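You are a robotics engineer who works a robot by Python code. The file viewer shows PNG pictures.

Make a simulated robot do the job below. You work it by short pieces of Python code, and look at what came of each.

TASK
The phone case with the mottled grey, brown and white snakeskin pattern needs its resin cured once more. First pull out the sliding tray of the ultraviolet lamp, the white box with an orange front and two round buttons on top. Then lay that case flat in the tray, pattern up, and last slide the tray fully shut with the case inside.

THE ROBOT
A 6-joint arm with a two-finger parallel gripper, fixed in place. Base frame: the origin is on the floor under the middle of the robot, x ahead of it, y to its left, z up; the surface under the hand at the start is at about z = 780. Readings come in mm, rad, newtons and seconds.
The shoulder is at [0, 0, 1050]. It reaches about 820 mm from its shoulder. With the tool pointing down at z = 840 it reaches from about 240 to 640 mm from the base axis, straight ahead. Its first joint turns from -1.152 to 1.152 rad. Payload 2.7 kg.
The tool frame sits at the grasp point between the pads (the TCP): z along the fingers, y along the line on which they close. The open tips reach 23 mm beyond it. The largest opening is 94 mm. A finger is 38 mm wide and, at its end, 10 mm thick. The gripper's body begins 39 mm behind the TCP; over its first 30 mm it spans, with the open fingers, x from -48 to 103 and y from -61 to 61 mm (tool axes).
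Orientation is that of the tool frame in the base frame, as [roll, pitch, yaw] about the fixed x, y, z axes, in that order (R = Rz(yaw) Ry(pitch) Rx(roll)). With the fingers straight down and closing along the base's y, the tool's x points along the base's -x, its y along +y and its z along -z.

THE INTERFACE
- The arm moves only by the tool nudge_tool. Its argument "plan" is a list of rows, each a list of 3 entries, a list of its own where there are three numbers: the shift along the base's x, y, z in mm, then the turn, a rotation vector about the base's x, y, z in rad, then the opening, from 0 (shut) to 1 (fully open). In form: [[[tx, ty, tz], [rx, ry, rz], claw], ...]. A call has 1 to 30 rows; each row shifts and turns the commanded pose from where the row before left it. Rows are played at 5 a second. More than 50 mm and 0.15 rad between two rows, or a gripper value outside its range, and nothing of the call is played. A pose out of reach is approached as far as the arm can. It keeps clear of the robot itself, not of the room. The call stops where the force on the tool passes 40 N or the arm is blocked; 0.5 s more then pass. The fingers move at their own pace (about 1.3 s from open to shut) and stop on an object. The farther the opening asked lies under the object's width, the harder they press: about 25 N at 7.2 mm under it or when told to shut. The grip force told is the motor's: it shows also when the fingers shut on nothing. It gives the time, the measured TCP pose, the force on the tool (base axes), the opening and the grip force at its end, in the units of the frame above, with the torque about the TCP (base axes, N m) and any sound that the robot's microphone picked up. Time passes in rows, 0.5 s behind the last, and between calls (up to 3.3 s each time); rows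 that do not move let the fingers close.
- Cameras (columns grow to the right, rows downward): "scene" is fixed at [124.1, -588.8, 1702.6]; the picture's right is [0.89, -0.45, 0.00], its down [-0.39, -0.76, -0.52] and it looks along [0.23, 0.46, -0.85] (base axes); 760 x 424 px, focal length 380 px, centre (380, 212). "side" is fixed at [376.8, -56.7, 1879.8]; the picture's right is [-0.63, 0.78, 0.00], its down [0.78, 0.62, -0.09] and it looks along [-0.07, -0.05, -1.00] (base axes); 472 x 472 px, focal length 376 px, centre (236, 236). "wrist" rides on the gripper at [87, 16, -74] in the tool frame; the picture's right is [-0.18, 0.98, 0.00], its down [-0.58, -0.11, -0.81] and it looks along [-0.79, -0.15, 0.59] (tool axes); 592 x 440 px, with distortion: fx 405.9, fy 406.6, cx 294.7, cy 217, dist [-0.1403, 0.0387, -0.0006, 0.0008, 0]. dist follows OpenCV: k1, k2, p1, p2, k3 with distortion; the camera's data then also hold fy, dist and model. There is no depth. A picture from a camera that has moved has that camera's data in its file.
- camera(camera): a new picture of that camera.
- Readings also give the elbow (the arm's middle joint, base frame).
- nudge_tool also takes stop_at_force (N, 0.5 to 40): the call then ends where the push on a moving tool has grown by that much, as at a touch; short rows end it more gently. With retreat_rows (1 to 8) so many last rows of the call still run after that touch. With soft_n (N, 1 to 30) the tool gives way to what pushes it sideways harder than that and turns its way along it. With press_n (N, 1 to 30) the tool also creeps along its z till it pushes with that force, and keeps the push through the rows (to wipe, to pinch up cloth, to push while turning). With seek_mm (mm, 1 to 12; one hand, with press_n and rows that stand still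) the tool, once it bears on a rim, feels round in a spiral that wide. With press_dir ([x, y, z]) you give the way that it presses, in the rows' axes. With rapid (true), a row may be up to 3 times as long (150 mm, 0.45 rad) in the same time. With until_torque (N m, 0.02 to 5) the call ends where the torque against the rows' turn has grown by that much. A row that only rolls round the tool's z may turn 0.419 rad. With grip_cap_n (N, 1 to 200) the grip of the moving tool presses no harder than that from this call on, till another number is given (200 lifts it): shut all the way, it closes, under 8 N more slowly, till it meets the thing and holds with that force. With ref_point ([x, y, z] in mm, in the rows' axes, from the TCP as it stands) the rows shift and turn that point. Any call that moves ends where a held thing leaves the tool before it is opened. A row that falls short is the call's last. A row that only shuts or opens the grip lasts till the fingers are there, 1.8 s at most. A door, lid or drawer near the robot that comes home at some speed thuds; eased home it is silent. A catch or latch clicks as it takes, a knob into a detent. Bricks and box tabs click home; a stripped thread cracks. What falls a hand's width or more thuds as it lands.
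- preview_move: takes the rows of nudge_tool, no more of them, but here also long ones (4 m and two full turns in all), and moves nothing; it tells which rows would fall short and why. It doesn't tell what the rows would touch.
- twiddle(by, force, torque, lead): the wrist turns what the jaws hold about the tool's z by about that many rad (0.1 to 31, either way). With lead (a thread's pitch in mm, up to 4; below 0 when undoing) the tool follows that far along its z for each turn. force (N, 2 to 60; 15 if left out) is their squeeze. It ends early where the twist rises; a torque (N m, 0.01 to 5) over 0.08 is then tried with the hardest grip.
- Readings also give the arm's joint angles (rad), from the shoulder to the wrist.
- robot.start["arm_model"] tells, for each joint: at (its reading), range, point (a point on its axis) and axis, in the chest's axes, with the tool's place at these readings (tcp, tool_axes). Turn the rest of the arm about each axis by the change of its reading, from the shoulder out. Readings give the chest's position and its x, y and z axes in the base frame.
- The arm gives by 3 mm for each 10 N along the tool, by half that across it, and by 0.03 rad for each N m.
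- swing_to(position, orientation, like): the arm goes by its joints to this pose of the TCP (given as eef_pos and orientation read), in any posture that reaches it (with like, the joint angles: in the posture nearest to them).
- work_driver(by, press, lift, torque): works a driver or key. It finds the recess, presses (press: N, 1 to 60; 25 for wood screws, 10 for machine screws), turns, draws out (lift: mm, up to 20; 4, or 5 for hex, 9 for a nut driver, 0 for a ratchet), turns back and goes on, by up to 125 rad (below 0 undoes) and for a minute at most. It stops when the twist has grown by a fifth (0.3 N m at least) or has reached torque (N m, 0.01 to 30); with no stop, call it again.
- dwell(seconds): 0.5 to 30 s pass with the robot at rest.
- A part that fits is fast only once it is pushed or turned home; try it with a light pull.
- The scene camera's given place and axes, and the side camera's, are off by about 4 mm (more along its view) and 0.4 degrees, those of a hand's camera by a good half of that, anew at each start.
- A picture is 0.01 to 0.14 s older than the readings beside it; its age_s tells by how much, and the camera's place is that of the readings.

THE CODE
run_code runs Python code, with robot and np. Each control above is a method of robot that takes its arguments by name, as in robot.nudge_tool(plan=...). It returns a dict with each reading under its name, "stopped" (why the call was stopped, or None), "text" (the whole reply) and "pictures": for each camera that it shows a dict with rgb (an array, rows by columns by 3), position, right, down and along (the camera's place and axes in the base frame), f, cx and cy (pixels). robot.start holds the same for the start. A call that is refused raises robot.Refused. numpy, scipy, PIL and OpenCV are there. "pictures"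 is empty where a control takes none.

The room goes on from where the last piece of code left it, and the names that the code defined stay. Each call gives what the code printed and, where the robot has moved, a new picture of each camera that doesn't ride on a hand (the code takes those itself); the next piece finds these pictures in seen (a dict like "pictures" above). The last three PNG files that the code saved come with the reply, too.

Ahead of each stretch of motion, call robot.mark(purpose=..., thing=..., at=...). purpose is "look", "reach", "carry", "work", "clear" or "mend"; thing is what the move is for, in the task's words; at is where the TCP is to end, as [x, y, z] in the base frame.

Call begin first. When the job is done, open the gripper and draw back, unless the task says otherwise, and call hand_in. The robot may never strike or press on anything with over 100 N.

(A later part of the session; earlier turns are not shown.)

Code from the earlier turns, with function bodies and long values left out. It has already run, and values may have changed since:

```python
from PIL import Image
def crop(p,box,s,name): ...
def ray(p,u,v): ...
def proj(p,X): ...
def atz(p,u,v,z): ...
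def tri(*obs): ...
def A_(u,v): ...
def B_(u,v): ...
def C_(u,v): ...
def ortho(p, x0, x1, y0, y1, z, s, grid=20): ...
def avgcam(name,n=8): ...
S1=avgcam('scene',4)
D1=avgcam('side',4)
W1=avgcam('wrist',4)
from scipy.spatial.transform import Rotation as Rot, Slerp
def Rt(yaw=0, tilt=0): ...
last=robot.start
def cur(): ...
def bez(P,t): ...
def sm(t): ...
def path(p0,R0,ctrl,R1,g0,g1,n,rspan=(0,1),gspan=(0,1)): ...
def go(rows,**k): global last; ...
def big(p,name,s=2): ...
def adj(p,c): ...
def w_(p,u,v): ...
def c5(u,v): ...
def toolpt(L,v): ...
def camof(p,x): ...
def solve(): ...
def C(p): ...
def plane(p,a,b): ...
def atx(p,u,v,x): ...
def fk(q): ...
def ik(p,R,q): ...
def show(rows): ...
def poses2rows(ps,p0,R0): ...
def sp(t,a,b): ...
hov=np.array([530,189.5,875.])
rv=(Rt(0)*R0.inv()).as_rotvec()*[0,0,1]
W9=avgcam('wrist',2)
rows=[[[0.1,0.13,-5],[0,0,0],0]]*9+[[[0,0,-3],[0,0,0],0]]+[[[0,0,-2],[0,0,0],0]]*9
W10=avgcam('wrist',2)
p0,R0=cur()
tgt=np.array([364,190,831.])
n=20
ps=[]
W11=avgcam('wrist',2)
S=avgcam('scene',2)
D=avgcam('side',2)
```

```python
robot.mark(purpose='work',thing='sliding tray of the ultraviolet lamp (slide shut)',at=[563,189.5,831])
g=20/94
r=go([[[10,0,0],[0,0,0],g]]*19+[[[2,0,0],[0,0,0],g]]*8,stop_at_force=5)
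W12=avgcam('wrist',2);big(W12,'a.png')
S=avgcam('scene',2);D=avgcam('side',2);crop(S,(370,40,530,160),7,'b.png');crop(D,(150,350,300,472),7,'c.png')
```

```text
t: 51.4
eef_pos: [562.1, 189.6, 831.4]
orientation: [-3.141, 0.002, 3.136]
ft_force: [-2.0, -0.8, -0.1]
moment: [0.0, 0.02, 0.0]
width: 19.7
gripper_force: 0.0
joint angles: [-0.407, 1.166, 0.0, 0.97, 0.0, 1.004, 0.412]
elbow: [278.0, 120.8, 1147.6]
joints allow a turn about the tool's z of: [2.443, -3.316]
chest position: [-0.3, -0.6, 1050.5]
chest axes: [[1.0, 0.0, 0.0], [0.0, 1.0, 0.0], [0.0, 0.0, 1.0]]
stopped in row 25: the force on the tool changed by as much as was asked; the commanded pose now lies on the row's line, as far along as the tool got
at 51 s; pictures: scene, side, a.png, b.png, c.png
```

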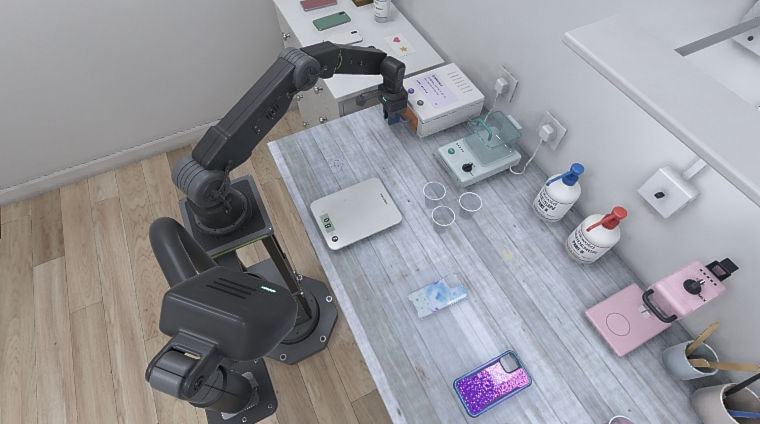

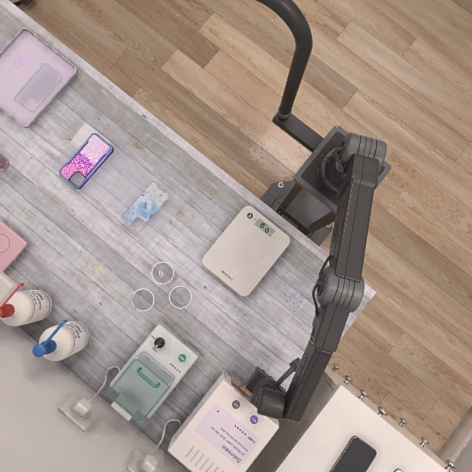

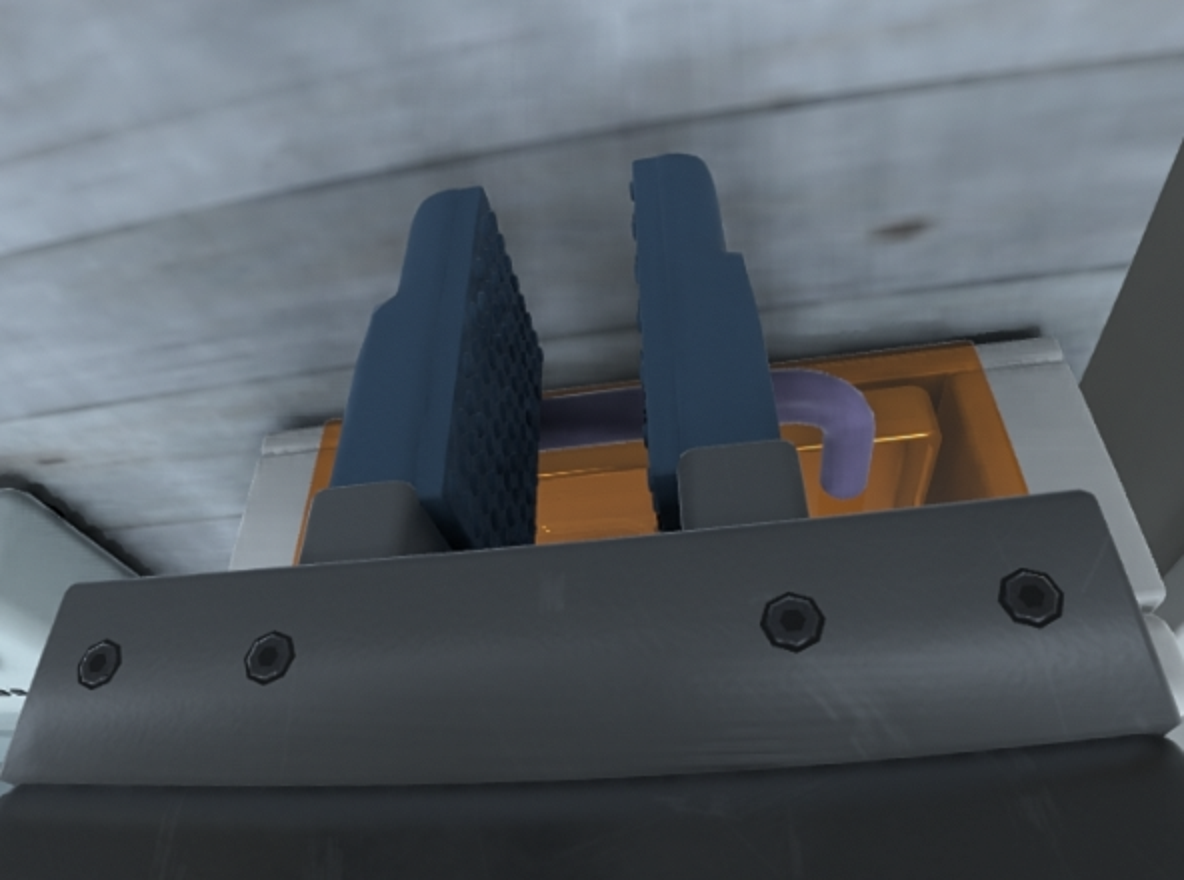

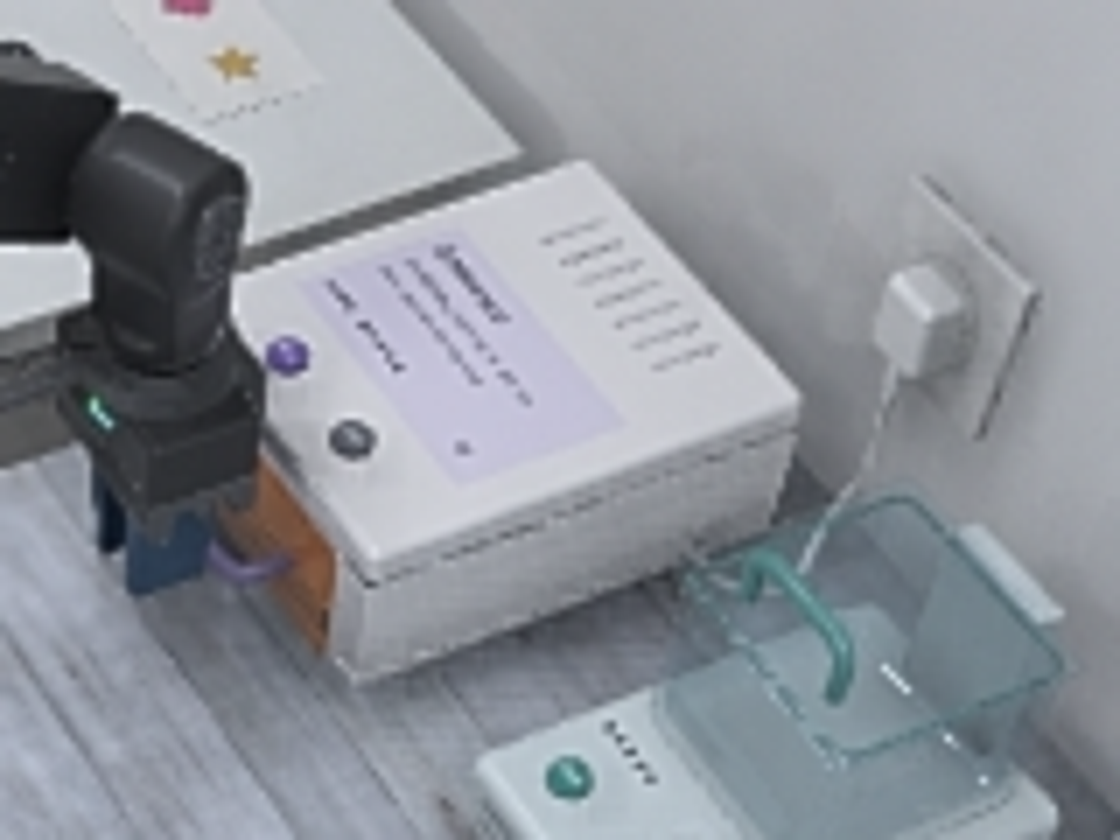

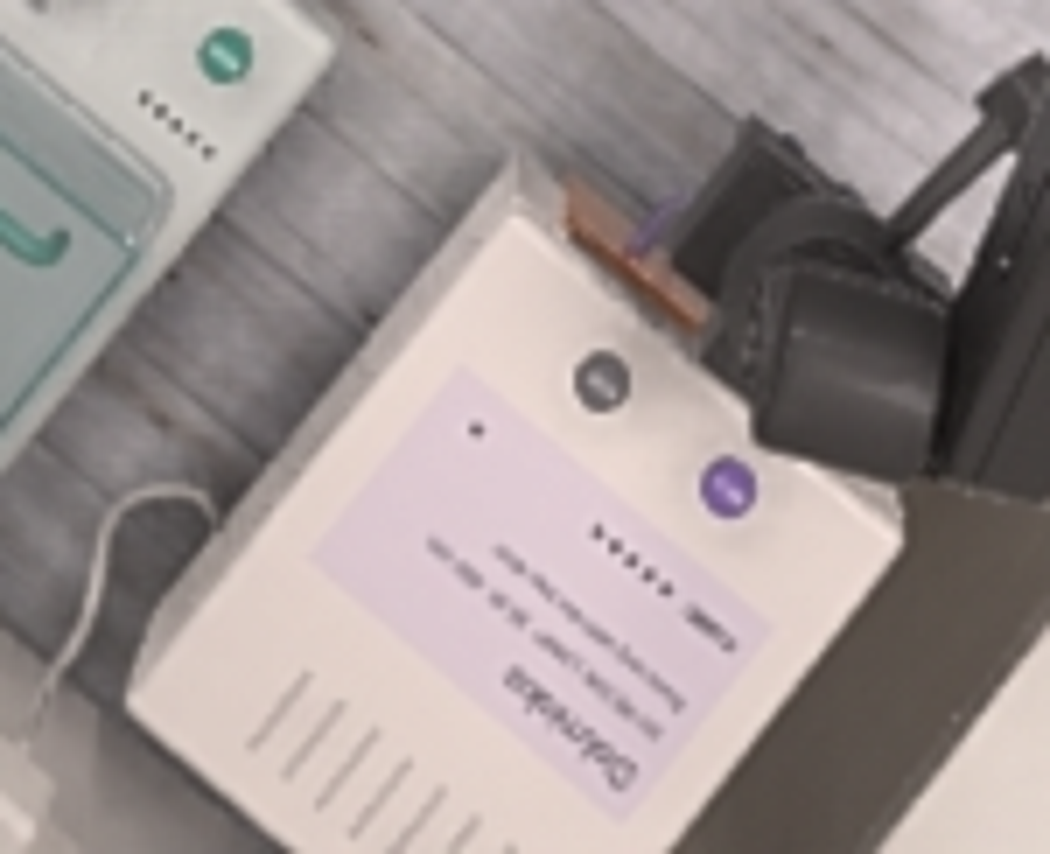

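```python
p0,R0=cur()
end=np.array([450,200,960.])
robot.mark(purpose='clear',thing='sliding tray of the ultraviolet lamp',at=end.tolist())
go(path(p0,R0,[p0+[-70,0,5],end],R0,20/94,1,11,gspan=(.2,.9)))
W13=avgcam('wrist',3);big(W13,'a.png')
S=avgcam('scene',3);D=avgcam('side',3)
Image.fromarray(np.vstack([np.hstack([ortho(C(p),560,680,100,280,819,3) for p in row]) for row in ((S1,S),(D1,D),(W1,W13))])).save('b.png')
```

```text
max step 25.258600204289767 0.0
t: 54.1
eef_pos: [451.2, 199.5, 959.4]
orientation: [3.137, -0.002, 3.137]
ft_force: [-0.2, -0.1, 0.2]
moment: [-0.04, 0.03, 0.04]
width: 93.7
gripper_force: 0.0
joint angles: [-0.515, 0.632, 0.0, 1.546, 0.005, 0.962, 0.517]
elbow: [181.6, 102.8, 1293.2]
joints allow a turn about the tool's z of: [2.443, -3.491]
chest position: [-0.3, -0.6, 1050.5]
chest axes: [[1.0, 0.0, 0.0], [0.0, 1.0, 0.0], [0.0, 0.0, 1.0]]
at 54 s; pictures: scene, side, a.png, b.png
```

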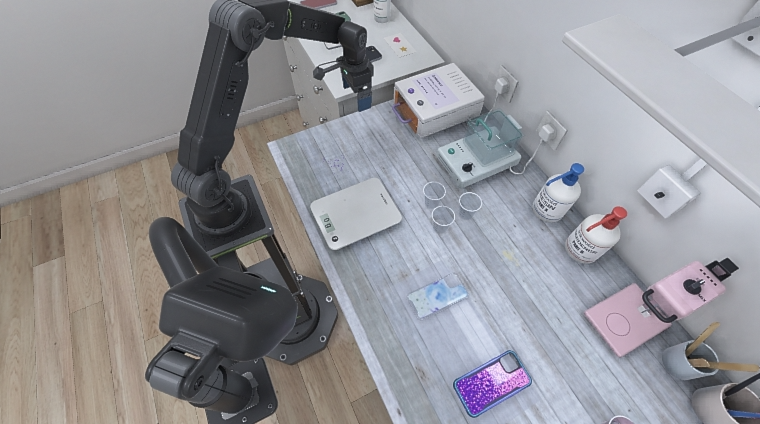

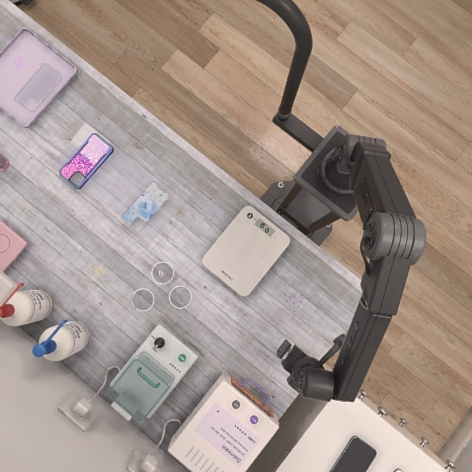

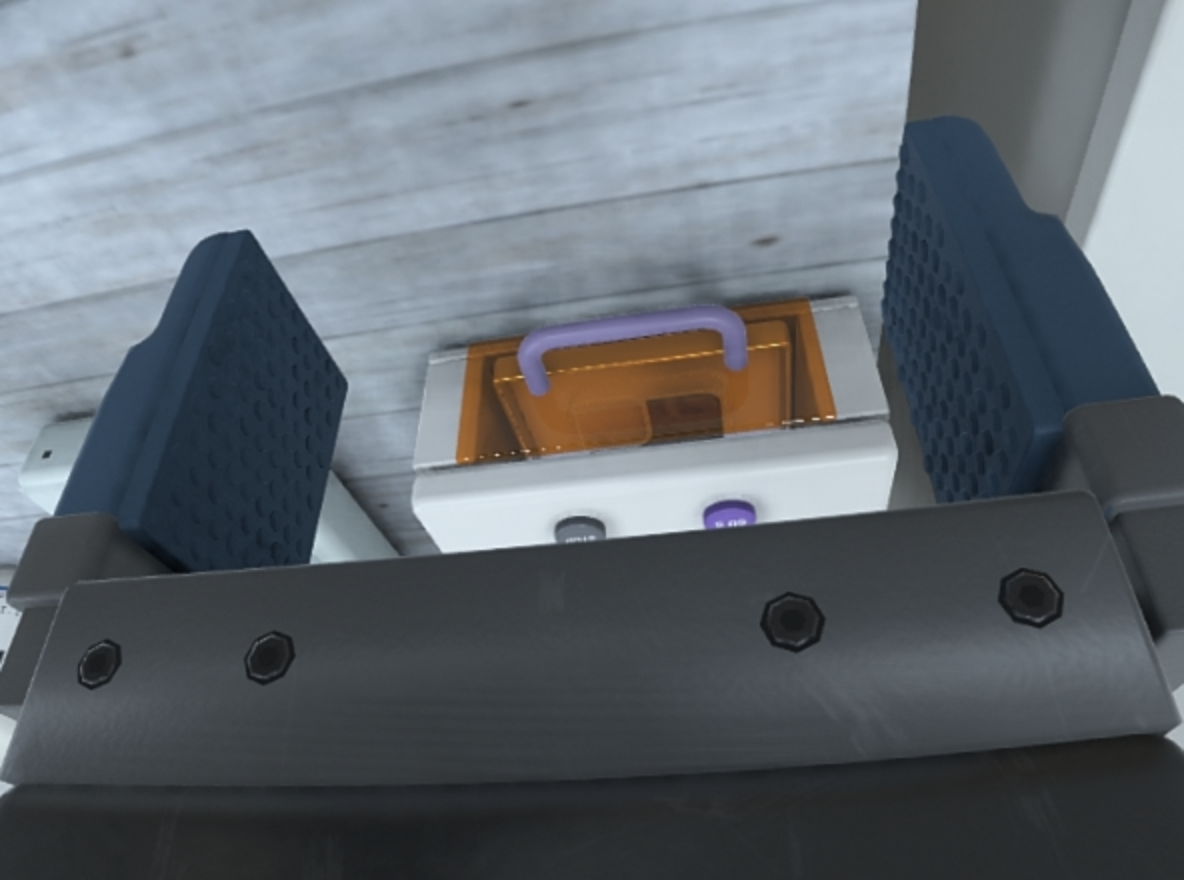

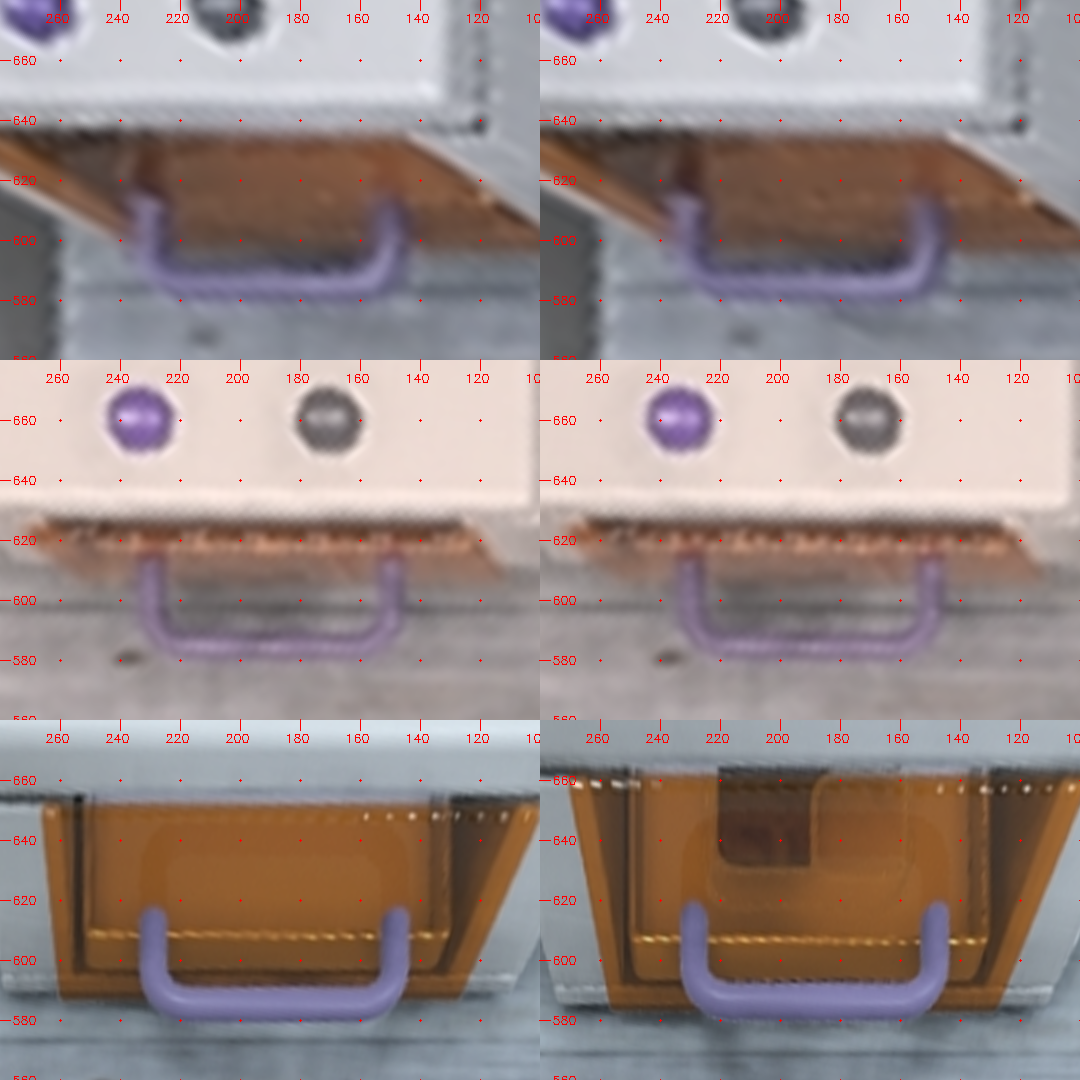

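Request:
hand_in()

```text
Handed in.
```

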